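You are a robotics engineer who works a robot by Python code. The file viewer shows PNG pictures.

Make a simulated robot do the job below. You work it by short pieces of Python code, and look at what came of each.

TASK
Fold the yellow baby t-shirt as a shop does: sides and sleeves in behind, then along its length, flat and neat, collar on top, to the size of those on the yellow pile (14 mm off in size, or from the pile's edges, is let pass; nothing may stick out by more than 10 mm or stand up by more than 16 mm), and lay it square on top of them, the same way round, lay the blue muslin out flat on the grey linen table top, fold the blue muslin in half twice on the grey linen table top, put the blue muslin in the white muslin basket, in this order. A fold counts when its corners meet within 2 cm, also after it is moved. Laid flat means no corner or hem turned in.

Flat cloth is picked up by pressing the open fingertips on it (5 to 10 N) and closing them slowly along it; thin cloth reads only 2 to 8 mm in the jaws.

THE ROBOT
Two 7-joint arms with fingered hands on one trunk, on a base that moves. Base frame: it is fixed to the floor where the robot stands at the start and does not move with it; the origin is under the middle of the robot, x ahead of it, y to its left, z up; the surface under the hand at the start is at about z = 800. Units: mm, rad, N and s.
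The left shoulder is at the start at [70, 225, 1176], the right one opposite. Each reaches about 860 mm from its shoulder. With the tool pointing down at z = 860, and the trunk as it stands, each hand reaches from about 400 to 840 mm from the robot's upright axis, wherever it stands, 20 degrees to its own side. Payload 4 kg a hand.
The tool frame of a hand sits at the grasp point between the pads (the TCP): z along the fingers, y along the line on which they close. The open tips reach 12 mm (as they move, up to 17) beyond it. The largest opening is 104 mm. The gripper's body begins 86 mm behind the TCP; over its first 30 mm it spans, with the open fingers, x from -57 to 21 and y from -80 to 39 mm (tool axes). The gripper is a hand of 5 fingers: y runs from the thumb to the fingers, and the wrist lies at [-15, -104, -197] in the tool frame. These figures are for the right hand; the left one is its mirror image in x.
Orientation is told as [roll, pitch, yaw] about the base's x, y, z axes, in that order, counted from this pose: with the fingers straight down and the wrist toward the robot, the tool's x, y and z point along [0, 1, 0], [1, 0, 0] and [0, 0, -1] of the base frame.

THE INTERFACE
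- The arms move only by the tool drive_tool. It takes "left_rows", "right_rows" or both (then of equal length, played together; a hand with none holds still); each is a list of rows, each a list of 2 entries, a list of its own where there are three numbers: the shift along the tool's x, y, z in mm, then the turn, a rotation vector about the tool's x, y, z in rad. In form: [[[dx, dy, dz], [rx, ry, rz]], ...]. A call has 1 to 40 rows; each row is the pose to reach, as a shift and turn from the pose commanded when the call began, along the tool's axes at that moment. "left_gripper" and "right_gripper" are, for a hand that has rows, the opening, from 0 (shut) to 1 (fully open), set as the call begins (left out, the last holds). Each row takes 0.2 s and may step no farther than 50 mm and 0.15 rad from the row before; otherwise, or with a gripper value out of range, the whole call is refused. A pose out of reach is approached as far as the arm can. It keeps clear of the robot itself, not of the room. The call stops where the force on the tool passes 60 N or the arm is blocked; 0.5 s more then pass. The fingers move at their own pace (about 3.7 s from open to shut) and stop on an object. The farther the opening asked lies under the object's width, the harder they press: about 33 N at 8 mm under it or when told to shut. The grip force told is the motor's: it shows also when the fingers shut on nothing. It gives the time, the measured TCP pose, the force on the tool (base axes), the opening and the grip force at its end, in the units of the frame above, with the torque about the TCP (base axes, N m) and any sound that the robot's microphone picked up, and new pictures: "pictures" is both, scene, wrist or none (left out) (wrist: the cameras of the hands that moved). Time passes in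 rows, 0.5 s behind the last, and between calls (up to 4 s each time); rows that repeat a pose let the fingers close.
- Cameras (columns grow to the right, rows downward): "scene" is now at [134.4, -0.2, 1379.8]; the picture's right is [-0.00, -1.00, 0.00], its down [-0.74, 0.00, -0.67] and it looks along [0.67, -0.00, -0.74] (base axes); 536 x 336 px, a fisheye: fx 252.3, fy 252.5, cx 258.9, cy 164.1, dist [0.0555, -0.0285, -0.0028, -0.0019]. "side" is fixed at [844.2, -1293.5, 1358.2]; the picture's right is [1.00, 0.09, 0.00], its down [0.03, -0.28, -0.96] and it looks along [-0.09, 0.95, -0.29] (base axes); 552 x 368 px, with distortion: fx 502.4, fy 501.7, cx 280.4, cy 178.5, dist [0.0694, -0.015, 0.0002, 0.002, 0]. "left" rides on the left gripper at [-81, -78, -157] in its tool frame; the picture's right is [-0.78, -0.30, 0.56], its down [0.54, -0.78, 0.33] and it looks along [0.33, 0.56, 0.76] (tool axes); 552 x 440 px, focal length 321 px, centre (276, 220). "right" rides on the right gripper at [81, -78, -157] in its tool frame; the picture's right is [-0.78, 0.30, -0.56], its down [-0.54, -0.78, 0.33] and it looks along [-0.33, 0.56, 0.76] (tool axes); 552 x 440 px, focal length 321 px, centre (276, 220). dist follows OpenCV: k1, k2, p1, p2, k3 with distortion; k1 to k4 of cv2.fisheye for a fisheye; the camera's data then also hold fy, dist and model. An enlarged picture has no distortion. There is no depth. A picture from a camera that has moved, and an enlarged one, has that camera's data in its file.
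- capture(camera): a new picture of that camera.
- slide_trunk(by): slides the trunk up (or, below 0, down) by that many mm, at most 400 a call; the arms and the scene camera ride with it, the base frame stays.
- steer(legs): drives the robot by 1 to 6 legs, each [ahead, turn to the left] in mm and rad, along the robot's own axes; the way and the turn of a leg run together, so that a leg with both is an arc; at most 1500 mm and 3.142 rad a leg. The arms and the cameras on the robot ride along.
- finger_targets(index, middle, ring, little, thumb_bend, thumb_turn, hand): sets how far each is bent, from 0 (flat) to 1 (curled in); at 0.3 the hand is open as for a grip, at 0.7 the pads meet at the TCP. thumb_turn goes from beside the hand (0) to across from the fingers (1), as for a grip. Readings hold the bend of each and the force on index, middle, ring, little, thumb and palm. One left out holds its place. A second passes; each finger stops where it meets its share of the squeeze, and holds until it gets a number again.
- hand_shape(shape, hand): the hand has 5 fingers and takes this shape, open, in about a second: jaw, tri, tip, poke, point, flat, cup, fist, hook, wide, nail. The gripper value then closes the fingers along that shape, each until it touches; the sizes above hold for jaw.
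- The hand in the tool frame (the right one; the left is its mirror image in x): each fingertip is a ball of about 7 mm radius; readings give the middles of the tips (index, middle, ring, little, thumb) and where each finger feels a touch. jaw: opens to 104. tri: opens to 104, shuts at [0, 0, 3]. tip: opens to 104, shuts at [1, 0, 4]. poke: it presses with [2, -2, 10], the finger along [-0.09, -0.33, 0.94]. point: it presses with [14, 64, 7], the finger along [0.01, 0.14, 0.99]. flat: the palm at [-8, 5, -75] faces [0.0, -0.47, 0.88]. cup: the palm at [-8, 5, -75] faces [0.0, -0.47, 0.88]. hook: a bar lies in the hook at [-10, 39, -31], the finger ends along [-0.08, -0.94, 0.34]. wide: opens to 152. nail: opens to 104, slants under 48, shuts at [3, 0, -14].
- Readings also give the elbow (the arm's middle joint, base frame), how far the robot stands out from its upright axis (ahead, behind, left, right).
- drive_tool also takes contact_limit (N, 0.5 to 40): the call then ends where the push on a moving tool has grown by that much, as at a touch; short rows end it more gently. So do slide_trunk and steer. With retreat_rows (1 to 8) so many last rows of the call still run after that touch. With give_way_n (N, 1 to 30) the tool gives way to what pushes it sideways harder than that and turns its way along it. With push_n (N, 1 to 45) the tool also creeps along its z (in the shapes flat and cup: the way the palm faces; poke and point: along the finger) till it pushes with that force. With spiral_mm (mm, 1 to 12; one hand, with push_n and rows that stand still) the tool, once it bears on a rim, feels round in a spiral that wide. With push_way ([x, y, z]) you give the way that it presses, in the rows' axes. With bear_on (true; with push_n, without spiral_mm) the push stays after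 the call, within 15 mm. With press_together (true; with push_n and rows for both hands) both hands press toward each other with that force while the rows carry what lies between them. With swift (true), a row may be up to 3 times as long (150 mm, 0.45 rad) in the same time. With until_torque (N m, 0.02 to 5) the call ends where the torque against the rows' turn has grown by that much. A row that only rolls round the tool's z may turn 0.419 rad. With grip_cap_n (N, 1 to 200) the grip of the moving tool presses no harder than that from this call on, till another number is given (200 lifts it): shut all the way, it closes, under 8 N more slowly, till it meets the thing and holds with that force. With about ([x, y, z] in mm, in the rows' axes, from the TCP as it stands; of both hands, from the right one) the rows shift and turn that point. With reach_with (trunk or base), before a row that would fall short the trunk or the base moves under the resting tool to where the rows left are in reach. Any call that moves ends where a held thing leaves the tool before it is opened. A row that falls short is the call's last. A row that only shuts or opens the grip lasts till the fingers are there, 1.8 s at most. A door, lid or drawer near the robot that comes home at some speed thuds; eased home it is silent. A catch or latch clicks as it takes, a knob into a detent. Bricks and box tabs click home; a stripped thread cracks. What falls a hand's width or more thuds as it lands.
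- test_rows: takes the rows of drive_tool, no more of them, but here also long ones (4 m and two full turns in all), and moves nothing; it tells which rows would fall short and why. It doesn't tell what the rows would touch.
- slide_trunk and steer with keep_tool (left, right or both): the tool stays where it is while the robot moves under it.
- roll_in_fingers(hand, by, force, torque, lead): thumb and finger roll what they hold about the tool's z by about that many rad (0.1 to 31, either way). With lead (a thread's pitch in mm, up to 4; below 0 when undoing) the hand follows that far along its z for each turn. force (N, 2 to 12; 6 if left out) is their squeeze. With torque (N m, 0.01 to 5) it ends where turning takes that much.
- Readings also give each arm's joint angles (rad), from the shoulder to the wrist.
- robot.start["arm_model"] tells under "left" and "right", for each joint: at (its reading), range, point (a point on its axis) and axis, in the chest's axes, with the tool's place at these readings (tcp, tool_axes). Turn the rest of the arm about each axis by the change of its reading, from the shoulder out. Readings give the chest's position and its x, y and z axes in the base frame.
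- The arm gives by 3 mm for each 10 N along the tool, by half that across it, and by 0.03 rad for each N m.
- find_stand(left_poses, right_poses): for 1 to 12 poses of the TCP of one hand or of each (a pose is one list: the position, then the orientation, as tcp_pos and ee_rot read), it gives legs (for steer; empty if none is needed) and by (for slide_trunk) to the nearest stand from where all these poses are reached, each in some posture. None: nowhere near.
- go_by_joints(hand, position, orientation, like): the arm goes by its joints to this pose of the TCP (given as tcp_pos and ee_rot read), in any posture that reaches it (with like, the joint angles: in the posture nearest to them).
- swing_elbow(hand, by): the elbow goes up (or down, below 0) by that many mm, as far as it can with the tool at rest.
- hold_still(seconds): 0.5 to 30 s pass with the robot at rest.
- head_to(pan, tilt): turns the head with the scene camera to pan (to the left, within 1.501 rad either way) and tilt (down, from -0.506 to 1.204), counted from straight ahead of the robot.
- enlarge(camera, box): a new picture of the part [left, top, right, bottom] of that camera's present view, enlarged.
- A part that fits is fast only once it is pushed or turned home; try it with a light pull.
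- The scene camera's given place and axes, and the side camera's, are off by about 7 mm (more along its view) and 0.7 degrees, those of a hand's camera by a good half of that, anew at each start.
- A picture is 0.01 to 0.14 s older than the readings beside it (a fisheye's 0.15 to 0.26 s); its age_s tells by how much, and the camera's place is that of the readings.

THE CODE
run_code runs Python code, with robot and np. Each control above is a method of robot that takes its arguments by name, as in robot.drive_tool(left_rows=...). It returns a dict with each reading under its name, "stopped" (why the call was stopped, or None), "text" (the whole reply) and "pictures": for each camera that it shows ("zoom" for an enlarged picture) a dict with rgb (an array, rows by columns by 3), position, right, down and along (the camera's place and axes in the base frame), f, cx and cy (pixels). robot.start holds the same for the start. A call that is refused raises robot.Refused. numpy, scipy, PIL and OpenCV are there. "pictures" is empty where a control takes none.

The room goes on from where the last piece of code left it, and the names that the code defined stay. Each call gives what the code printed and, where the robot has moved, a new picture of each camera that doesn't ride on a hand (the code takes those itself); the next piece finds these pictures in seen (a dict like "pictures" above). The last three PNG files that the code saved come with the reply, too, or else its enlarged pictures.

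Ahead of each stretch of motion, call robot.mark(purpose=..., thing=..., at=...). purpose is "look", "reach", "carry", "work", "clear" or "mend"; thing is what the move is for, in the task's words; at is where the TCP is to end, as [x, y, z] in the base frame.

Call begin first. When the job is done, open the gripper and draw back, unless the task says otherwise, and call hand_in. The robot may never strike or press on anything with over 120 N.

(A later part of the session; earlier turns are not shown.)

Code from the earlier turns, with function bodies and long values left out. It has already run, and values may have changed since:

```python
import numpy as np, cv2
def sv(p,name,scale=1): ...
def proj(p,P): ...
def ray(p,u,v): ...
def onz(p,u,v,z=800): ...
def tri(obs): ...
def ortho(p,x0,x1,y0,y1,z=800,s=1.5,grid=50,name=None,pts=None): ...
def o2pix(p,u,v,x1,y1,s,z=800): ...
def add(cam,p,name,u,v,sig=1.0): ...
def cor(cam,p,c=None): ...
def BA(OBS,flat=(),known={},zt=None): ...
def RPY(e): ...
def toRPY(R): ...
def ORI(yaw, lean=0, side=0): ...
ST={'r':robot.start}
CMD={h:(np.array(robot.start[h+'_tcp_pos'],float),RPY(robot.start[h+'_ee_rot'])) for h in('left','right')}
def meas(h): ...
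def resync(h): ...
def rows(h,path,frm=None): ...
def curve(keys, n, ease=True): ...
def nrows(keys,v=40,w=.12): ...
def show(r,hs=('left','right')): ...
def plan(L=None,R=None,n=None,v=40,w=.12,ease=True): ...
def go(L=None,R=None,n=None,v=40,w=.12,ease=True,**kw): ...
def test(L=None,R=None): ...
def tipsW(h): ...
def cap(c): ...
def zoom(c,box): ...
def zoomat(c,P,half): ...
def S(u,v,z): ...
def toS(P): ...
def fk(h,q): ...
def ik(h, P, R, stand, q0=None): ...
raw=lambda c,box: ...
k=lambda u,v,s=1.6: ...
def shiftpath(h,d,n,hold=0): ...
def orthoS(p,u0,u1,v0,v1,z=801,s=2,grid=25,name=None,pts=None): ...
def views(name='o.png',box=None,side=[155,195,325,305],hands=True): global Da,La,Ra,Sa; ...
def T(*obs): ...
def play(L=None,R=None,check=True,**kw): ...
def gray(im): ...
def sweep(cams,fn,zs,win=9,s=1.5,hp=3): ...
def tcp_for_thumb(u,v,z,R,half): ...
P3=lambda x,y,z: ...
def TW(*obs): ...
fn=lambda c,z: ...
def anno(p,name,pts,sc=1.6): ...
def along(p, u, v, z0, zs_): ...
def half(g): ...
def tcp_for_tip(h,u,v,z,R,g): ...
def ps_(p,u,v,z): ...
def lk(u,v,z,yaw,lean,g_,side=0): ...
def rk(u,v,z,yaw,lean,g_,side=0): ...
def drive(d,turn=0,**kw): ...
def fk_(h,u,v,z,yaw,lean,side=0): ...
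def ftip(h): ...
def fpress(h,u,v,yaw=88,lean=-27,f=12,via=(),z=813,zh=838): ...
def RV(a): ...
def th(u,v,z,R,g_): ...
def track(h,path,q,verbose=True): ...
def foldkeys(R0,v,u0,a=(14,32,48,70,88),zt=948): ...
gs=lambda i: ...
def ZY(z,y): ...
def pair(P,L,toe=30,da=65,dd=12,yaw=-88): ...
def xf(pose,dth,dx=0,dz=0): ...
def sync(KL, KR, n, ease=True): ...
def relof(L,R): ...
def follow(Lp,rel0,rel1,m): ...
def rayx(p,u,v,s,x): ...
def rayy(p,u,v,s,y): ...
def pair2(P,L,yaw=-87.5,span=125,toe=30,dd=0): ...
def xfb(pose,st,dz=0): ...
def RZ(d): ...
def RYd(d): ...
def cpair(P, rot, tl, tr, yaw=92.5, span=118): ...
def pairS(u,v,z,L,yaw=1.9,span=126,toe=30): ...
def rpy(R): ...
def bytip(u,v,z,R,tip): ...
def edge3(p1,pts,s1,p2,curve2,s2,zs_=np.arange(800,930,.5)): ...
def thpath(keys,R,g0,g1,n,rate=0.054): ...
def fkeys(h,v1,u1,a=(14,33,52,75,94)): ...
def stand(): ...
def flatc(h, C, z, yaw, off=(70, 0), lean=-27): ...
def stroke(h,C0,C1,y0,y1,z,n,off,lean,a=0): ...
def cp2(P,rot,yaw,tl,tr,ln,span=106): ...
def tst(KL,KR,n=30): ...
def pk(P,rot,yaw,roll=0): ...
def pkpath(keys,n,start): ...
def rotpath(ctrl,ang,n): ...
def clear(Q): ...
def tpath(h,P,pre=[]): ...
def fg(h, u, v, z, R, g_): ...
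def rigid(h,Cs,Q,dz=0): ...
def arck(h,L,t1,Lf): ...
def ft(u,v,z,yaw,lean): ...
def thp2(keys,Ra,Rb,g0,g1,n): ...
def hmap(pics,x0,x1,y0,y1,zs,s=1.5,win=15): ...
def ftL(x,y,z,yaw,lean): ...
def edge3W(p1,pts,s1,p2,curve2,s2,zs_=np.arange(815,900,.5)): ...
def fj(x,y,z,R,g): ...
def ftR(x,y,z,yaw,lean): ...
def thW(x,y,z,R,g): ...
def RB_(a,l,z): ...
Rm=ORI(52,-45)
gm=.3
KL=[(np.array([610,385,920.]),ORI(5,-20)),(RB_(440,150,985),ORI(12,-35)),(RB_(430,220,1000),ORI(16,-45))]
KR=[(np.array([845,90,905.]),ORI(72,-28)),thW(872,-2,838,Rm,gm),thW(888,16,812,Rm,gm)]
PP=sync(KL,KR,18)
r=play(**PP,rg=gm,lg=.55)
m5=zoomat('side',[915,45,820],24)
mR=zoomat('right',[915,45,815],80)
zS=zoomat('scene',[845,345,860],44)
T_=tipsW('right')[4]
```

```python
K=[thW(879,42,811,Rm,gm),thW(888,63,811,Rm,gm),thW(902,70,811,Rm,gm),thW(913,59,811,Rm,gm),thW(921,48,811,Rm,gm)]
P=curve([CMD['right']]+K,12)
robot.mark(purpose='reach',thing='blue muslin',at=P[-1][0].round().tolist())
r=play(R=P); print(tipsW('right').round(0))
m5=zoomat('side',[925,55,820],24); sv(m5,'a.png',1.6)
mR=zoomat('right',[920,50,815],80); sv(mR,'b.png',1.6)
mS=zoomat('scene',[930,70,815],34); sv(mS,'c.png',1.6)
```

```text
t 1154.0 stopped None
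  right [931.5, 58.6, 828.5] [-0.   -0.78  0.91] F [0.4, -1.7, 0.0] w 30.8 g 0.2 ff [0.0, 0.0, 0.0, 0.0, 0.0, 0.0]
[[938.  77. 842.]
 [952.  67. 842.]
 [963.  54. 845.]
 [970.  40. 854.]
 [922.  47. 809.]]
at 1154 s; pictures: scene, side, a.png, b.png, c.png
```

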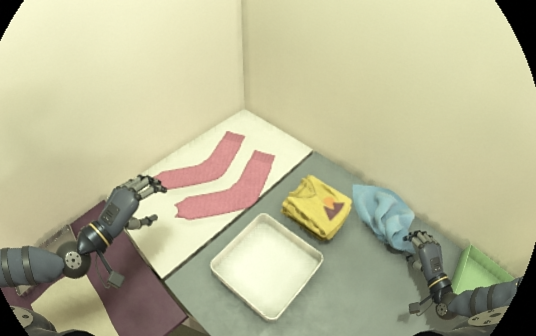

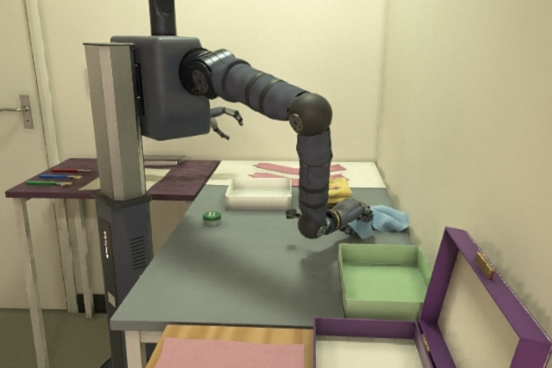

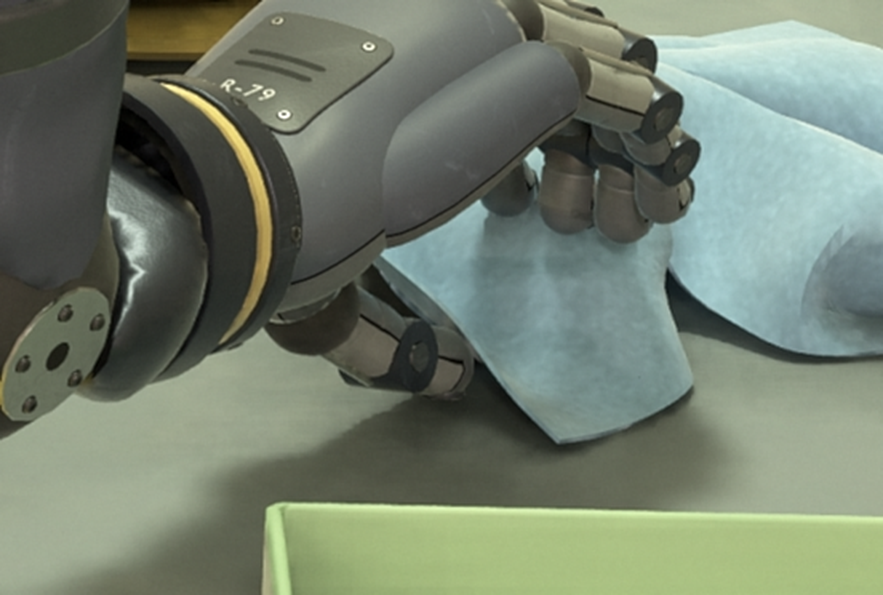

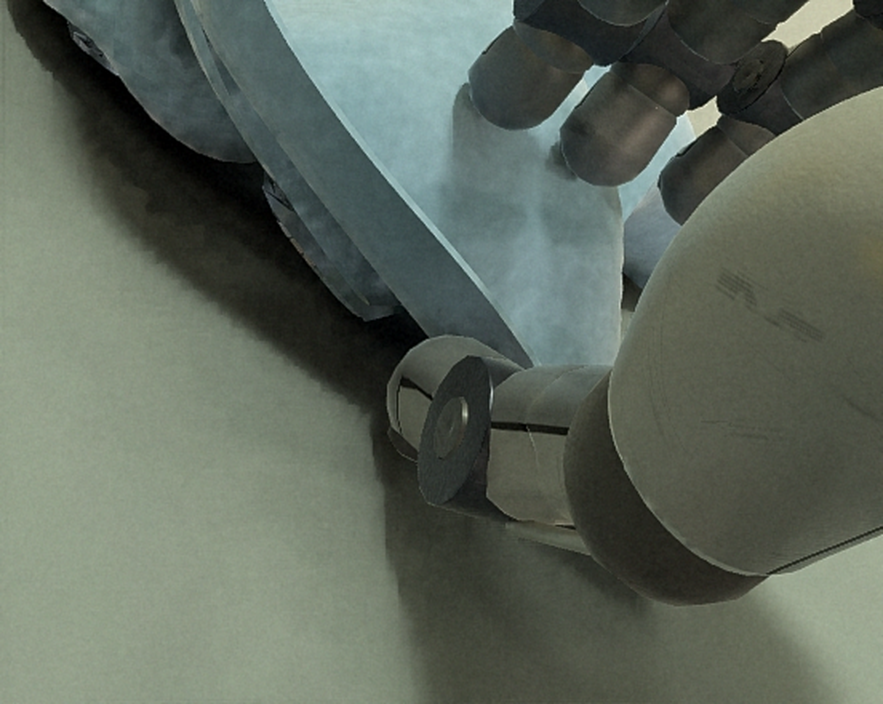

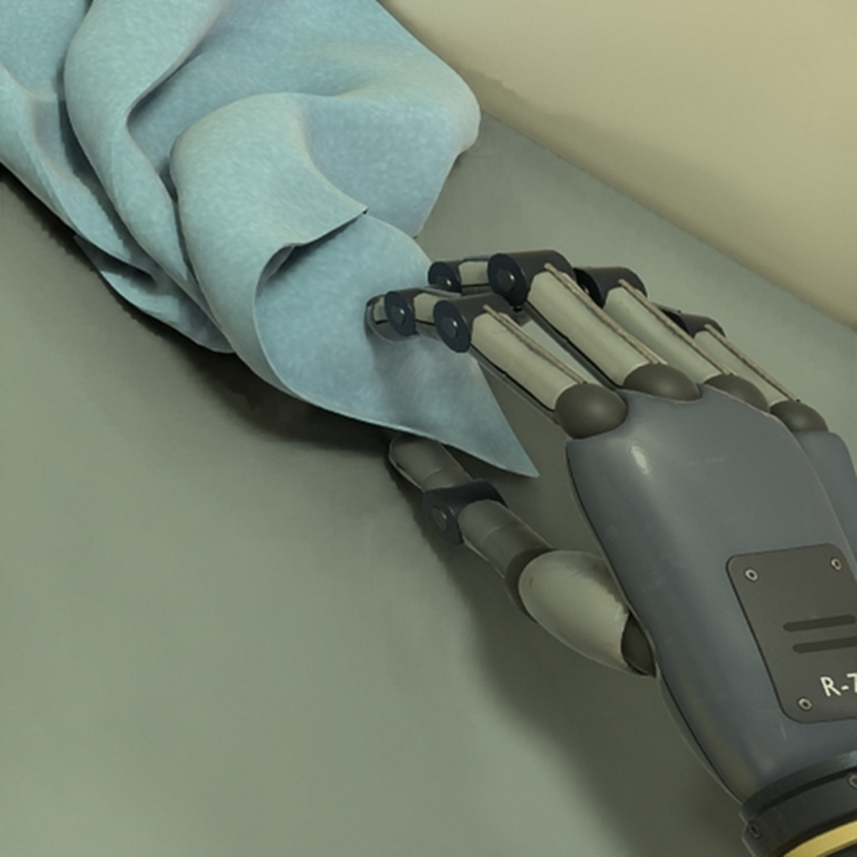

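```python
edge3W(m5,[(558,442),(520,405),(495,375),(472,350),(450,322),(420,290),(385,258)],1.6,mS,[(538,477),(490,462),(440,442),(400,430),(350,417),(300,400),(275,382),(260,350),(255,300)],1.6,np.arange(795,870,.5))
edge3W(m5,[(472,350),(450,322),(420,290),(385,258)],1.6,mR,[(580,430),(535,365),(490,295),(430,225),(370,160),(320,95),(270,10)],1.6,np.arange(795,870,.5))
print(TW((m5,558,442,1.6),(mS,538,477,1.6)))
T_=tipsW('right')[4]; print(T_, (proj(m5,T_)+.5)*1.6, (proj(mR,T_)+.5)*1.6,(proj(mS,T_)+.5)*1.6)
```

```text
(558, 442) [949.  16. 802.] 3.2
(520, 405) [940.  20. 810.] 0.4
(495, 375) [935.  24. 814.] 0.3
(472, 350) [930.  30. 818.] 0.3
(450, 322) [925.  34. 823.] 0.2
(420, 290) [918.  48. 825.] 0.3
(385, 258) [911.  59. 828.] 0.2
(472, 350) [930.  33. 817.] 6.6
(450, 322) [925.  39. 821.] 0.6
(420, 290) [918.  48. 825.] 1.5
(385, 258) [911.  58. 828.] 0.4
(array([948.1,  15.2, 802.2]), array([0.8, 0.8]))
[922.25143355  47.03776288 809.35767278] [434.71783352 356.3303296 ] [439.75509429 401.97733517] [420.63757332 452.94465739]
at 1154 s; pictures: none, as the robot has not moved
```

```python
robot.mark(purpose='reach',thing='blue muslin',at=(CMD['right'][0]+[7,-5,0]).round().tolist())
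r=play(R=shiftpath('right',[7,-5,0],3,5),rg=0,grip_cap_n=12); print(tipsW('right').round(0))
m5=zoomat('side',[925,55,820],24); sv(m5,'a.png',1.6)
mR=zoomat('right',[935,50,825],80); sv(mR,'b.png',1.6)
mS=zoomat('scene',[930,70,815],34); sv(mS,'c.png',1.6)
```

```text
t 1155.8 stopped None
  right [938.3, 54.1, 827.8] [-0.   -0.78  0.91] F [0.5, -1.5, -0.9] w 0.0 g 12.0 ff [0.1, 0.1, 0.0, 0.1, 0.0, 0.1]
[[938.  64. 828.]
 [951.  52. 827.]
 [961.  37. 828.]
 [967.  22. 836.]
 [937.  52. 820.]]
at 1156 s; pictures: scene, side, a.png, b.png, c.png
```

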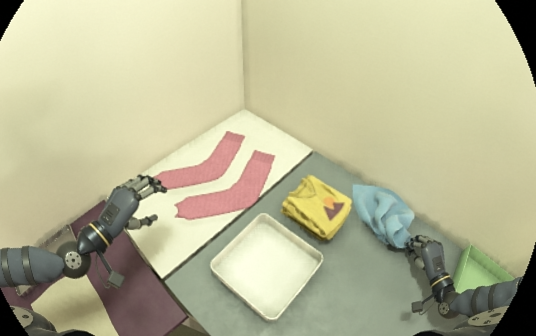

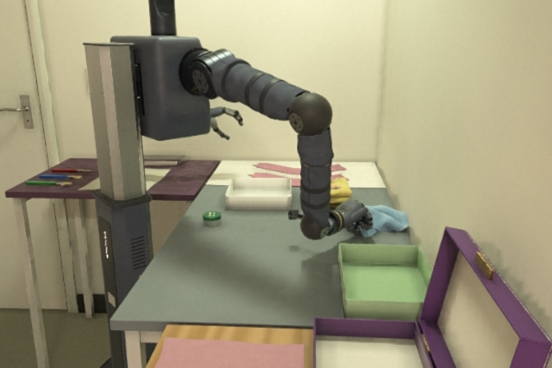

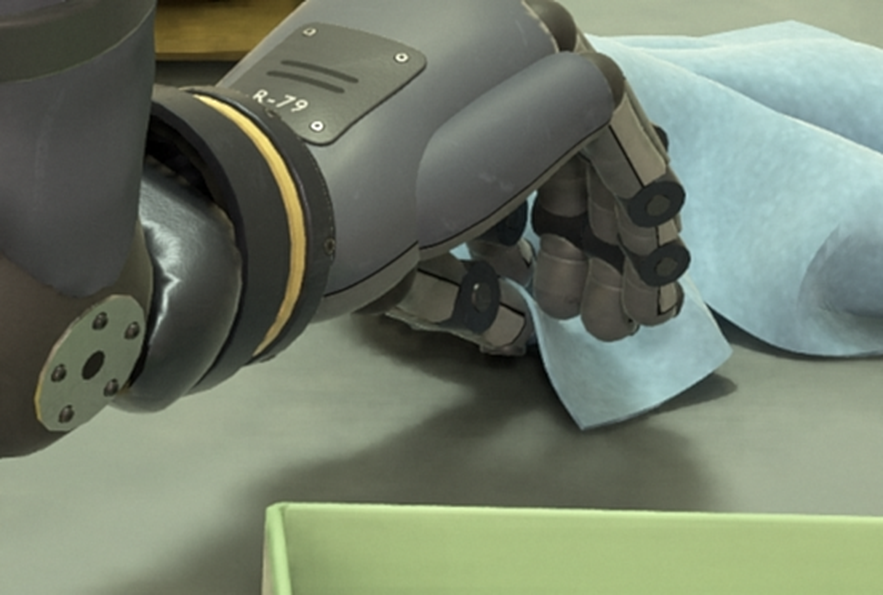

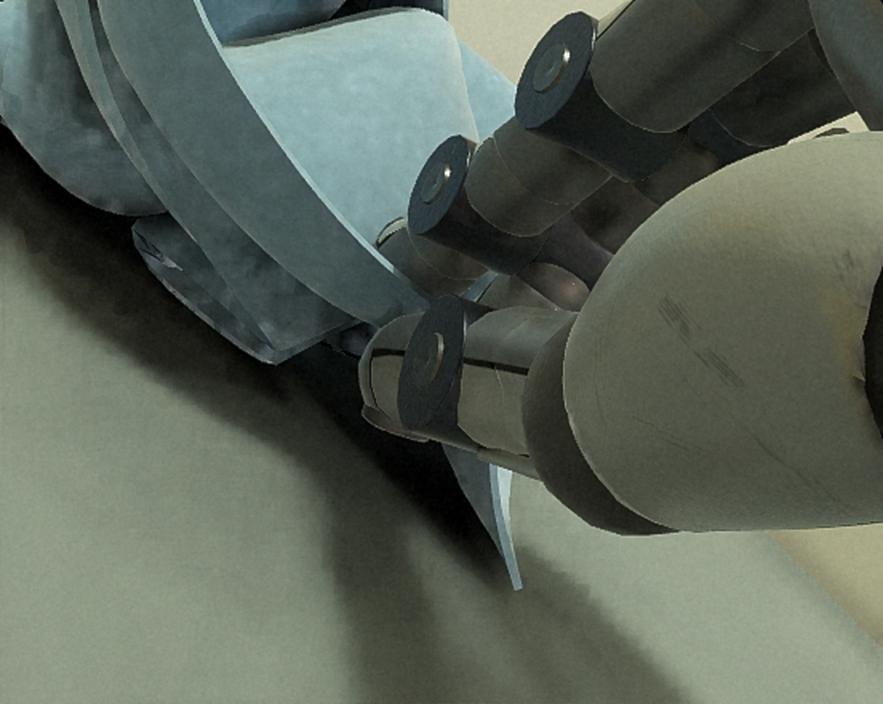

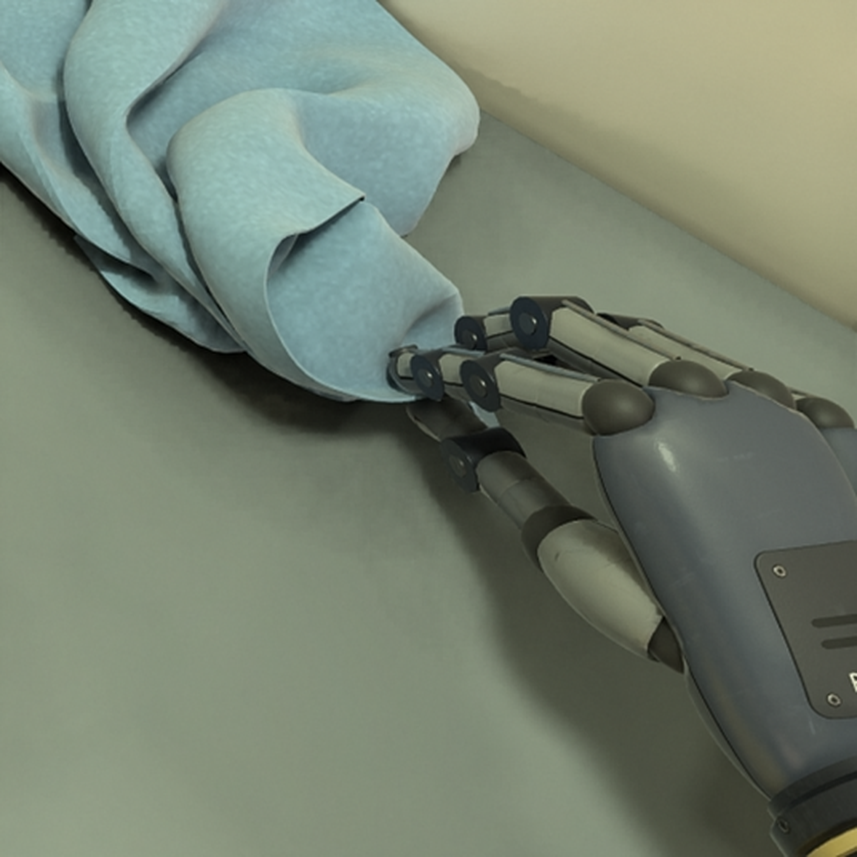

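```python
K=[(np.array([932,48,900.]),ORI(54,-45)),(np.array([915,70,1080.]),ORI(64,-50)),(RB_(410,-385,1270),ORI(72,-55))]
print(K[-1][0]); P=curve([CMD['right']]+K,22); print(tpath('right',P))
```

```text
[ 913.26643033  122.15441911 1270.        ]
['every row is in reach']
at 1156 s; pictures: scene, side
```

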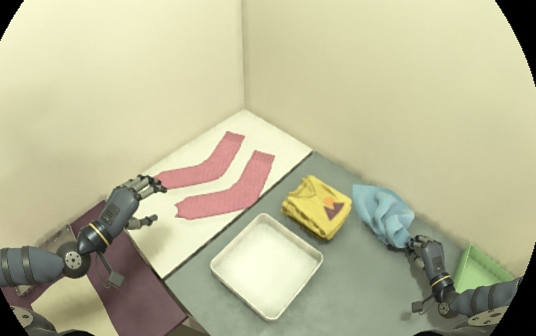

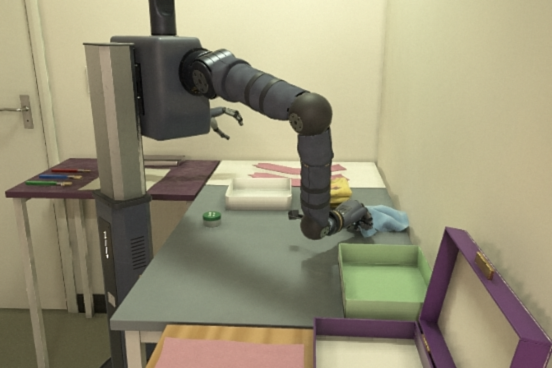

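```python
K=[(np.array([932,45,900.]),ORI(54,-45)),(np.array([915,45,1080.]),ORI(64,-50)),(RB_(375,-410,1270),ORI(70,-55))]
P=curve([CMD['right']]+K,22)
robot.mark(purpose='carry',thing='blue muslin',at=P[-1][0].round().tolist())
r=play(R=P); print(r['right_elbow'])
m5=zoomat('side',[900,80,1040],105); sv(m5,'a.png',1.6)
mR=cap('right'); sv(mR,'b.png',1.6)
mS=zoomat('scene',[900,80,1040],110); sv(mS,'c.png',1.6)
```

```text
t 1160.7 stopped None
  right [907.6, 79.4, 1269.5] [-0.01 -0.96  1.23] F [-0.4, -1.1, -2.1] w 0.0 g 12.4 ff [0.0, 0.1, 0.0, 0.1, 0.0, 0.0]
[617.0, -266.0, 1459.0]
at 1164 s; pictures: scene, side, a.png, b.png, c.png
```

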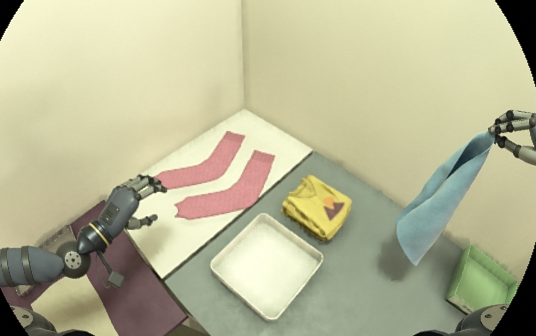

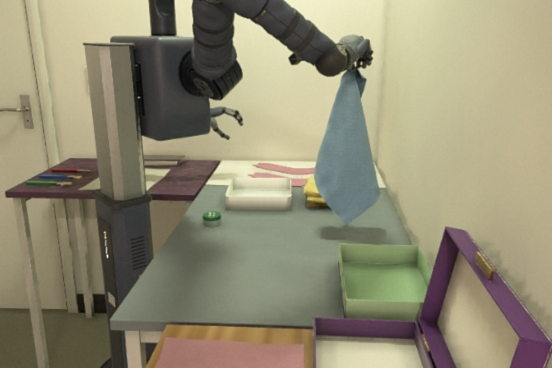

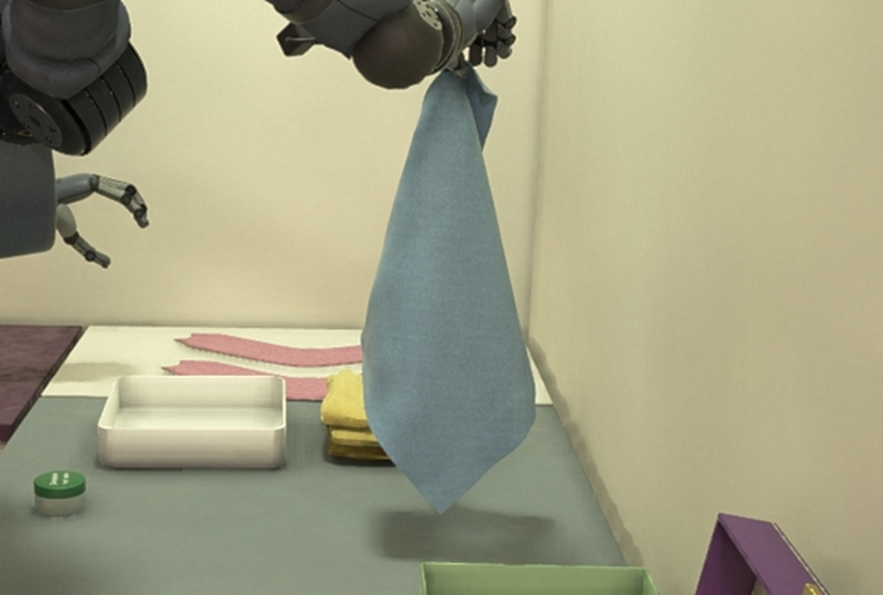

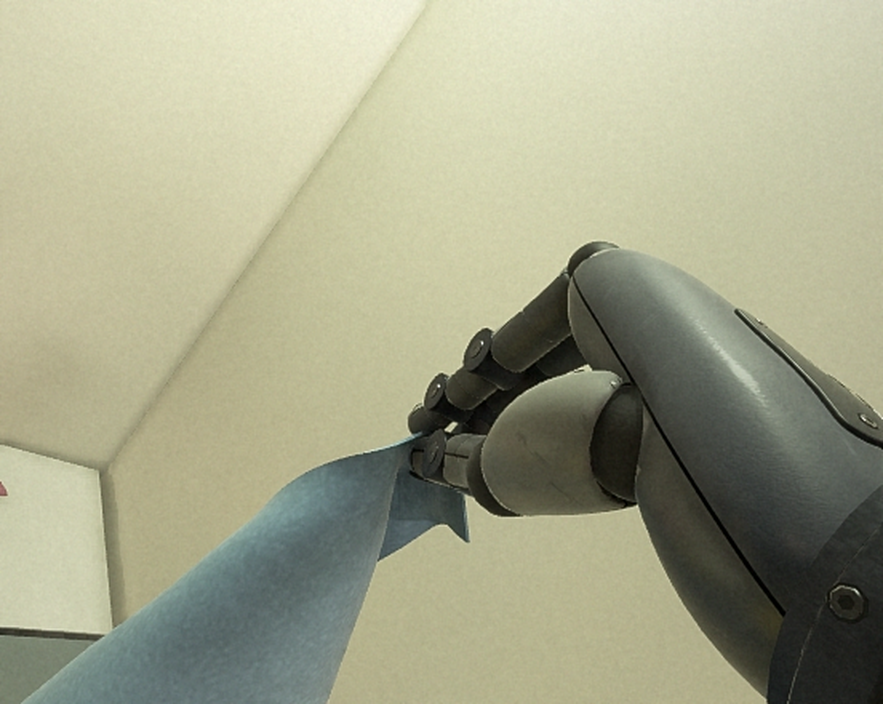

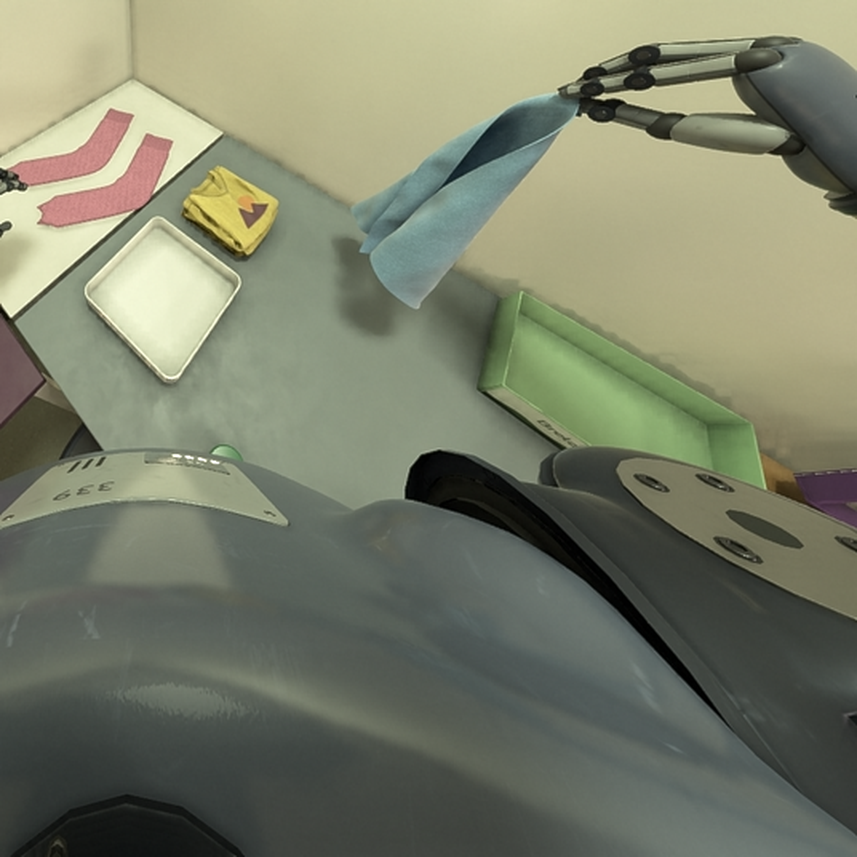

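```python
print(robot.start['stands out'])
p=cap('side'); zz=zoom('side',[60,230,260,368]); sv(zz,'a.png',1.6)
pS=cap('scene'); zb=zoom('scene',[120,230,260,336]); sv(zb,'b.png',1.5)
print(onz(p,111,320,800), onz(p,314,326,800))
for u,v in ((127,335),(165,336),(128,366)):
    d=ray(p,u,v); print([ (p['position']+d*(y-p['position'][1])/d[1]).round(0) for y in (-400,-380,-350)])
```

```text
[640.0, 270.0, 530.0, 540.0]
[ 423.72662962 -440.00422804  800.        ] [ 828.08032665 -423.37626703  800.        ]
[array([ 436., -400.,  740.]), array([ 427., -380.,  726.]), array([ 413., -350.,  705.])]
[array([ 517., -400.,  742.]), array([ 510., -380.,  728.]), array([ 499., -350.,  708.])]
[array([ 432., -400.,  664.]), array([ 423., -380.,  649.]), array([ 409., -350.,  626.])]
at 1168 s; pictures: a.png, b.png
```

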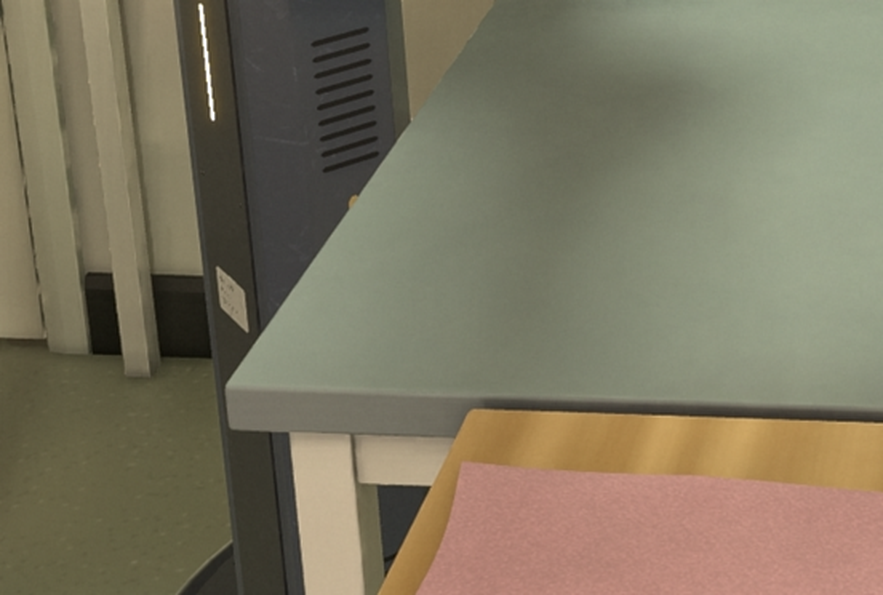

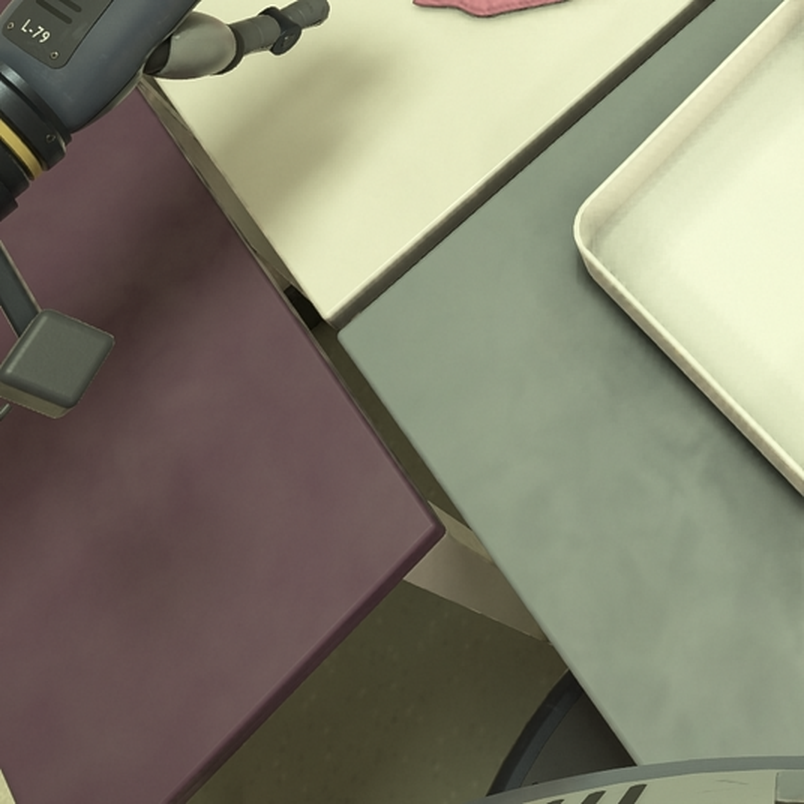

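```python
robot.mark(purpose='carry',thing='blue muslin',at=[486,-543,1270])
r=robot.steer(legs=[[-285,0],[-45,-0.805]]); ST['r']=r
for h in('left','right'): CMD[h]=meas(h)
print(r['robot x, y, heading'],r['stopped']); show(r); print(r['right_elbow'],r['chest position'])
c=CMD['right'][0]-[0,0,230]
m5=zoomat('side',c,170); sv(m5,'a.png',1.6)
mS=zoomat('scene',c,90); sv(mS,'c.png',1.6)
mL=cap('left'); sv(mL,'b.png',1.6)
```

```text
[110.9, -127.7, 0.016] None
t 1172.8 stopped None
  left [542.3, 97.6, 1000.1] [-0.   -0.79 -0.51] F [-1.8, -0.9, 0.3] w 57.0 g 0.0 ff [0.0, 0.0, 0.1, 0.0, 0.0, 0.1]
  right [495.0, -534.8, 1269.7] [-0.01 -0.96  0.44] F [-0.2, -0.2, -0.9] w 0.0 g 11.8 ff [0.1, 0.1, 0.0, 0.0, 0.0, 0.0]
[45.0, -569.0, 1460.0] [112.0, -127.5, 1253.6]
at 1176 s; pictures: scene, side, a.png, c.png, b.png
```

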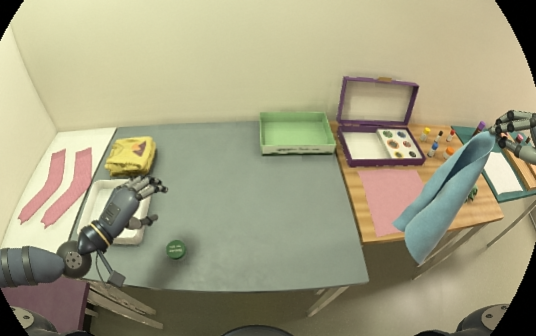

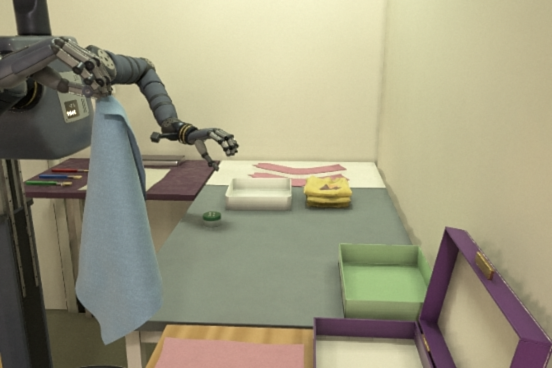

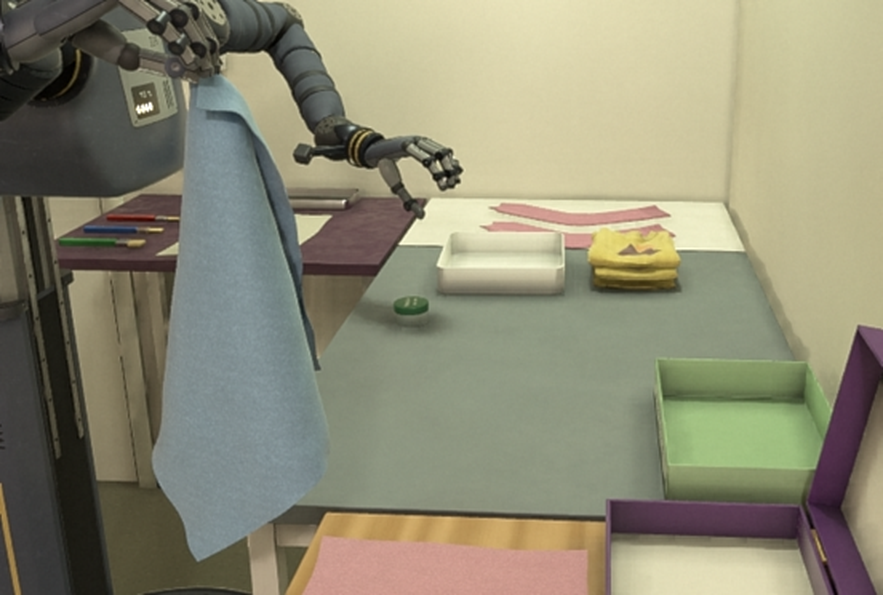

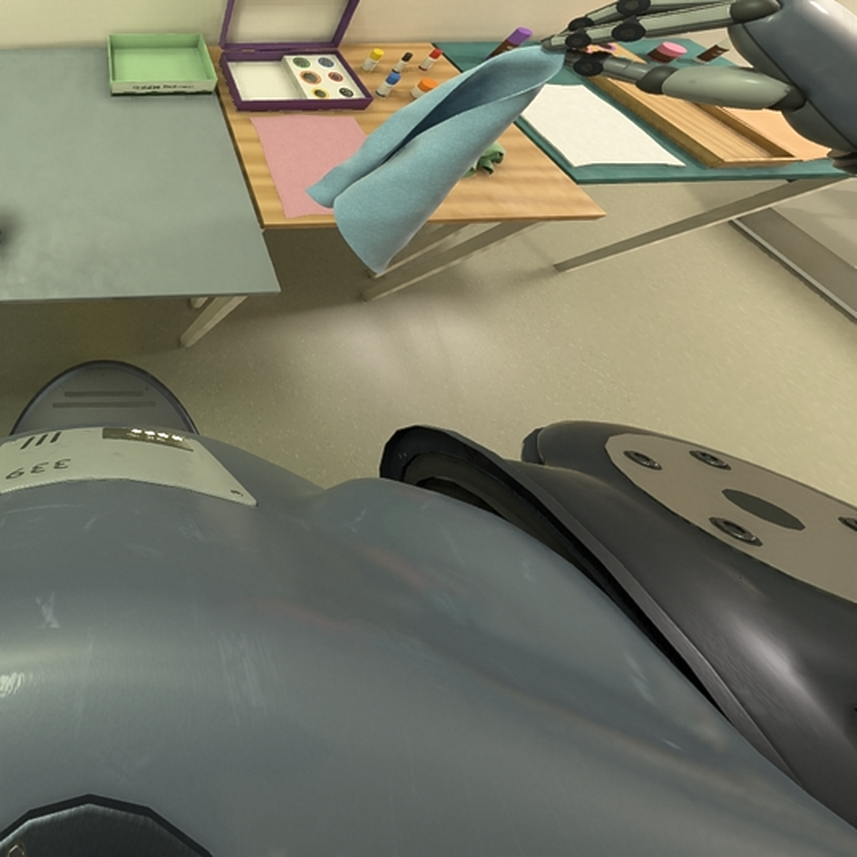

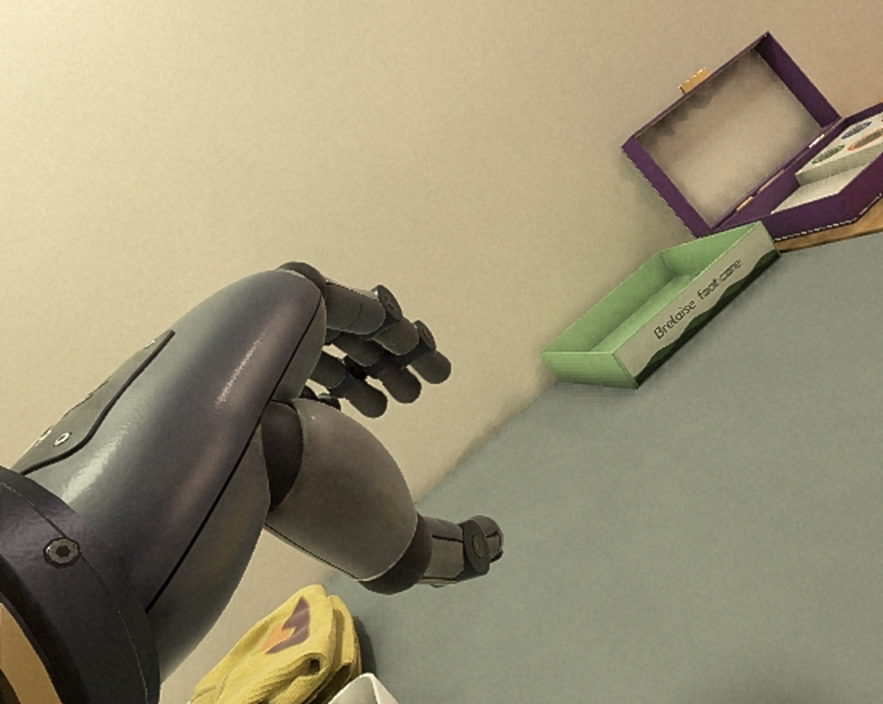

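```python
K=[(np.array([560,-400,1272.]),ORI(28,-55)),(np.array([620,-210,1270.]),ORI(30,-55))]
P=curve([CMD['right']]+K,16)
robot.mark(purpose='carry',thing='blue muslin',at=P[-1][0].round().tolist())
r=play(R=P); print(r['right_elbow'])
```

```text
t 1180.7 stopped None
  right [620.3, -209.1, 1269.8] [ 0.   -0.96  0.52] F [-0.5, -2.0, -2.6] w 0.0 g 12.4 ff [0.1, 0.1, 0.0, 0.1, 0.1, 0.0]
[314.0, -550.0, 1485.0]
at 1181 s; pictures: scene, side
```

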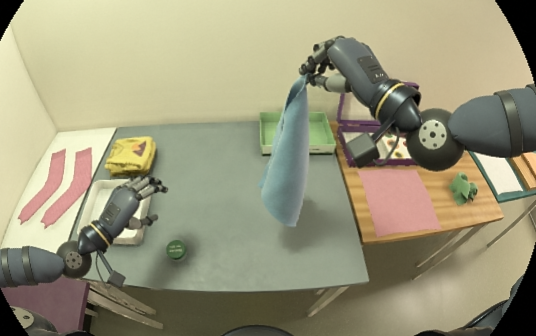

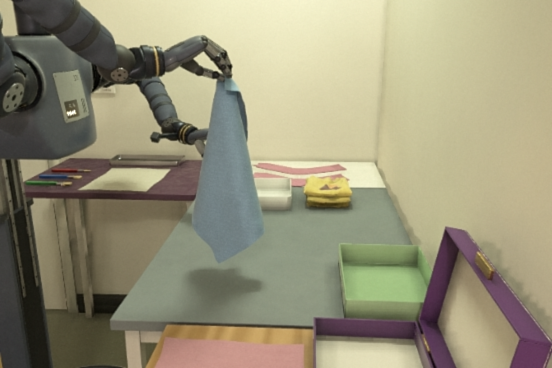

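```python
c=np.array([630,-190,1030.])
m5=zoomat('side',c,135); sv(m5,'a.png',1.6)
mS=zoomat('scene',c,75); sv(mS,'c.png',1.6)
mL=cap('left'); sv(mL,'b.png',1.6)
```

```text
at 1184 s; pictures: a.png, c.png, b.png
```

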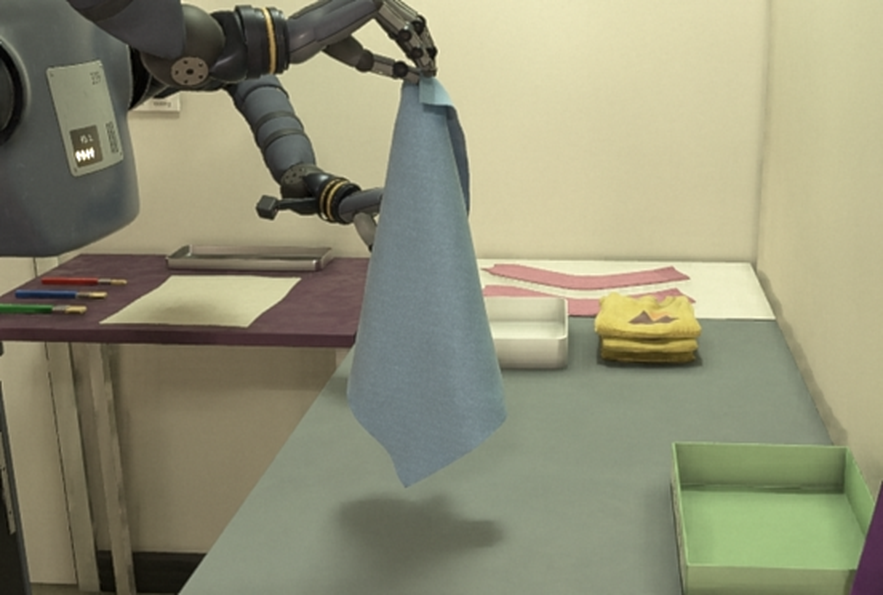

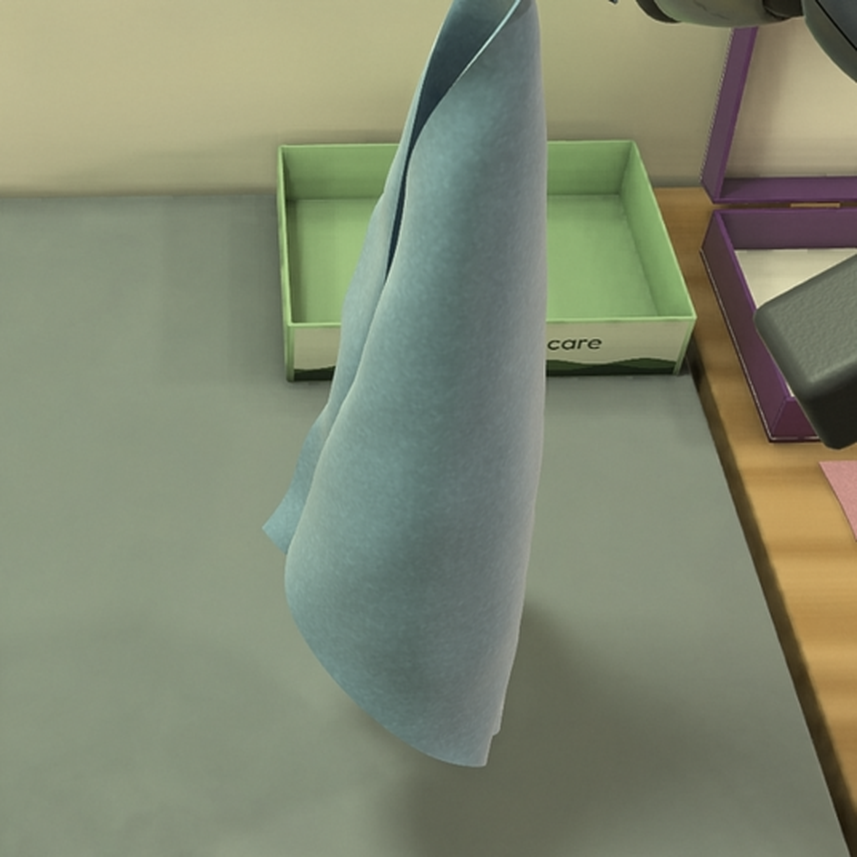

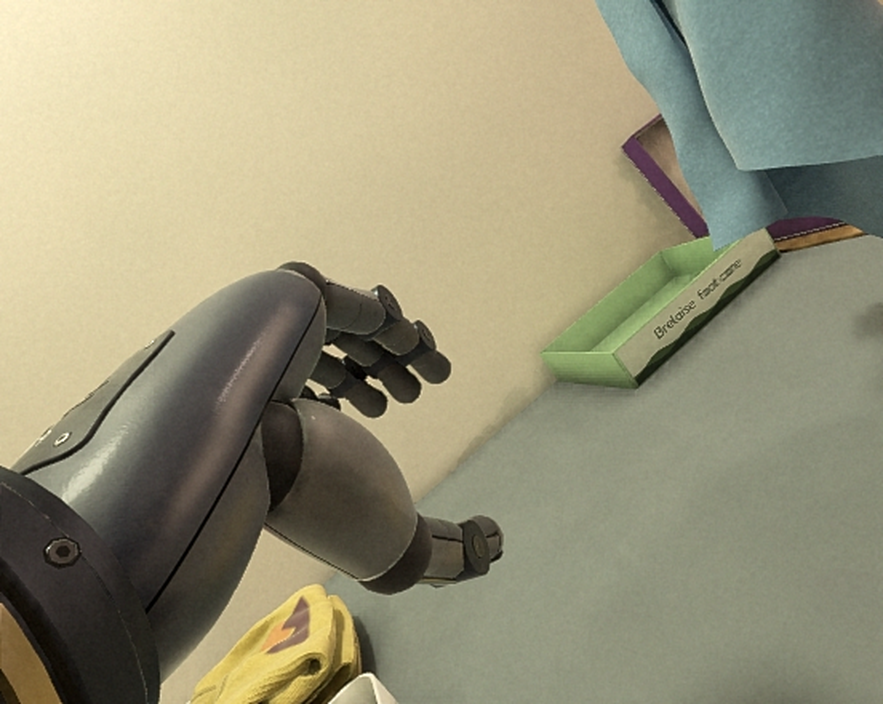

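```python
mL2=zoom('left',[380,0,552,172]); sv(mL2,'a.png',1.4)
print(TW((mL,712,250,1.6),(mS,262,527,1.6)))
print(TW((mL,738,168,1.6),(mS,286,590,1.6)))
print(TW((m5,405,487,1.6),(mS,497,733,1.6)))
print(TW((m5,348,410,1.6),(mS,486,766,1.6)))
print(mL['position'])
```

```text
(array([ 635.3, -124.1,  955.1]), array([0.7, 0.7]))
(array([ 580.3, -129.8,  994.4]), array([9.3, 9.3]))
(array([ 595.7, -246.5,  834.9]), array([2.9, 2.9]))
(array([ 534.2, -225.5,  912.2]), array([0.9, 0.9]))
[ 348.45894348  109.02540027 1057.43457996]
at 1184 s; pictures: a.png
```

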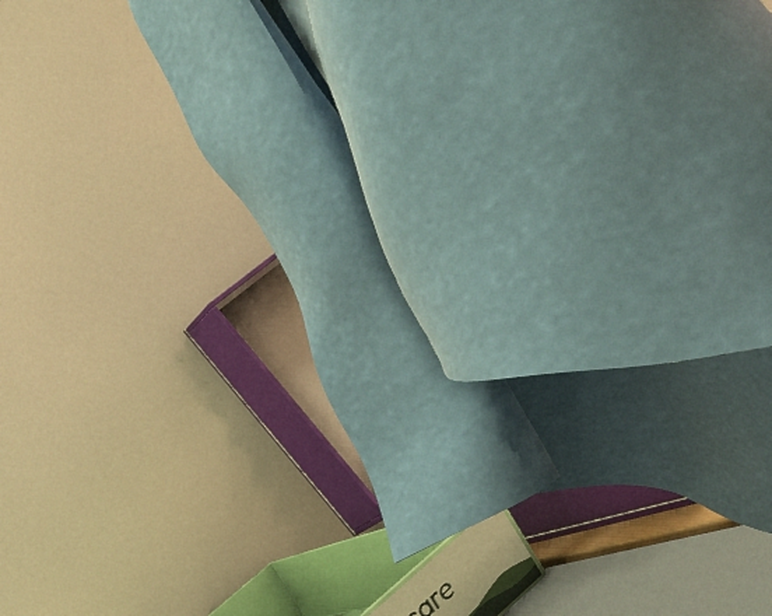

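```python
KR=[(np.array([650,-200,1270.]),ORI(78,-55))]
KL=[(np.array([500,-20,985.]),ORI(-42,-62))]
robot.mark(purpose='reach',thing='blue muslin',at=KL[-1][0].round().tolist())
r=play(**sync(KL,KR,14)); print(r['right_elbow'],r['left_elbow'])
```

```text
t 1187.4 stopped None
  left [499.7, -19.8, 985.0] [ 0.   -1.09 -0.74] F [-2.2, 0.3, 1.0] w 57.0 g 0.0 ff [0.0, 0.0, 0.0, 0.1, 0.0, 0.0]
  right [649.6, -199.2, 1269.2] [ 0.   -0.96  1.35] F [-1.6, -0.6, -1.1] w 0.0 g 12.2 ff [0.1, 0.0, 0.0, 0.1, 0.0, 0.0]
[373.0, -580.0, 1400.0] [237.0, 397.0, 1124.0]
at 1188 s; pictures: scene, side
```

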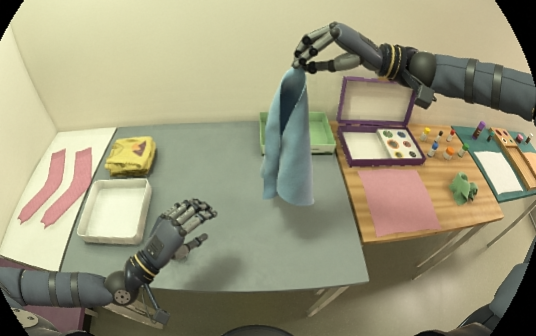

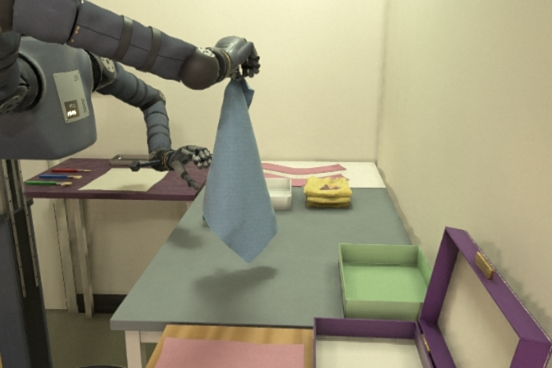

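```python
c=np.array([600,-180,1010.])
m5=zoomat('side',c,90); sv(m5,'a.png',1.6)
mS=zoomat('scene',c,55); sv(mS,'c.png',1.6)
mL=cap('left'); sv(mL,'b.png',1.6); print(mL['position'])
```

```text
[306.57871868  40.27605667 988.52445469]
at 1189 s; pictures: a.png, c.png, b.png
```

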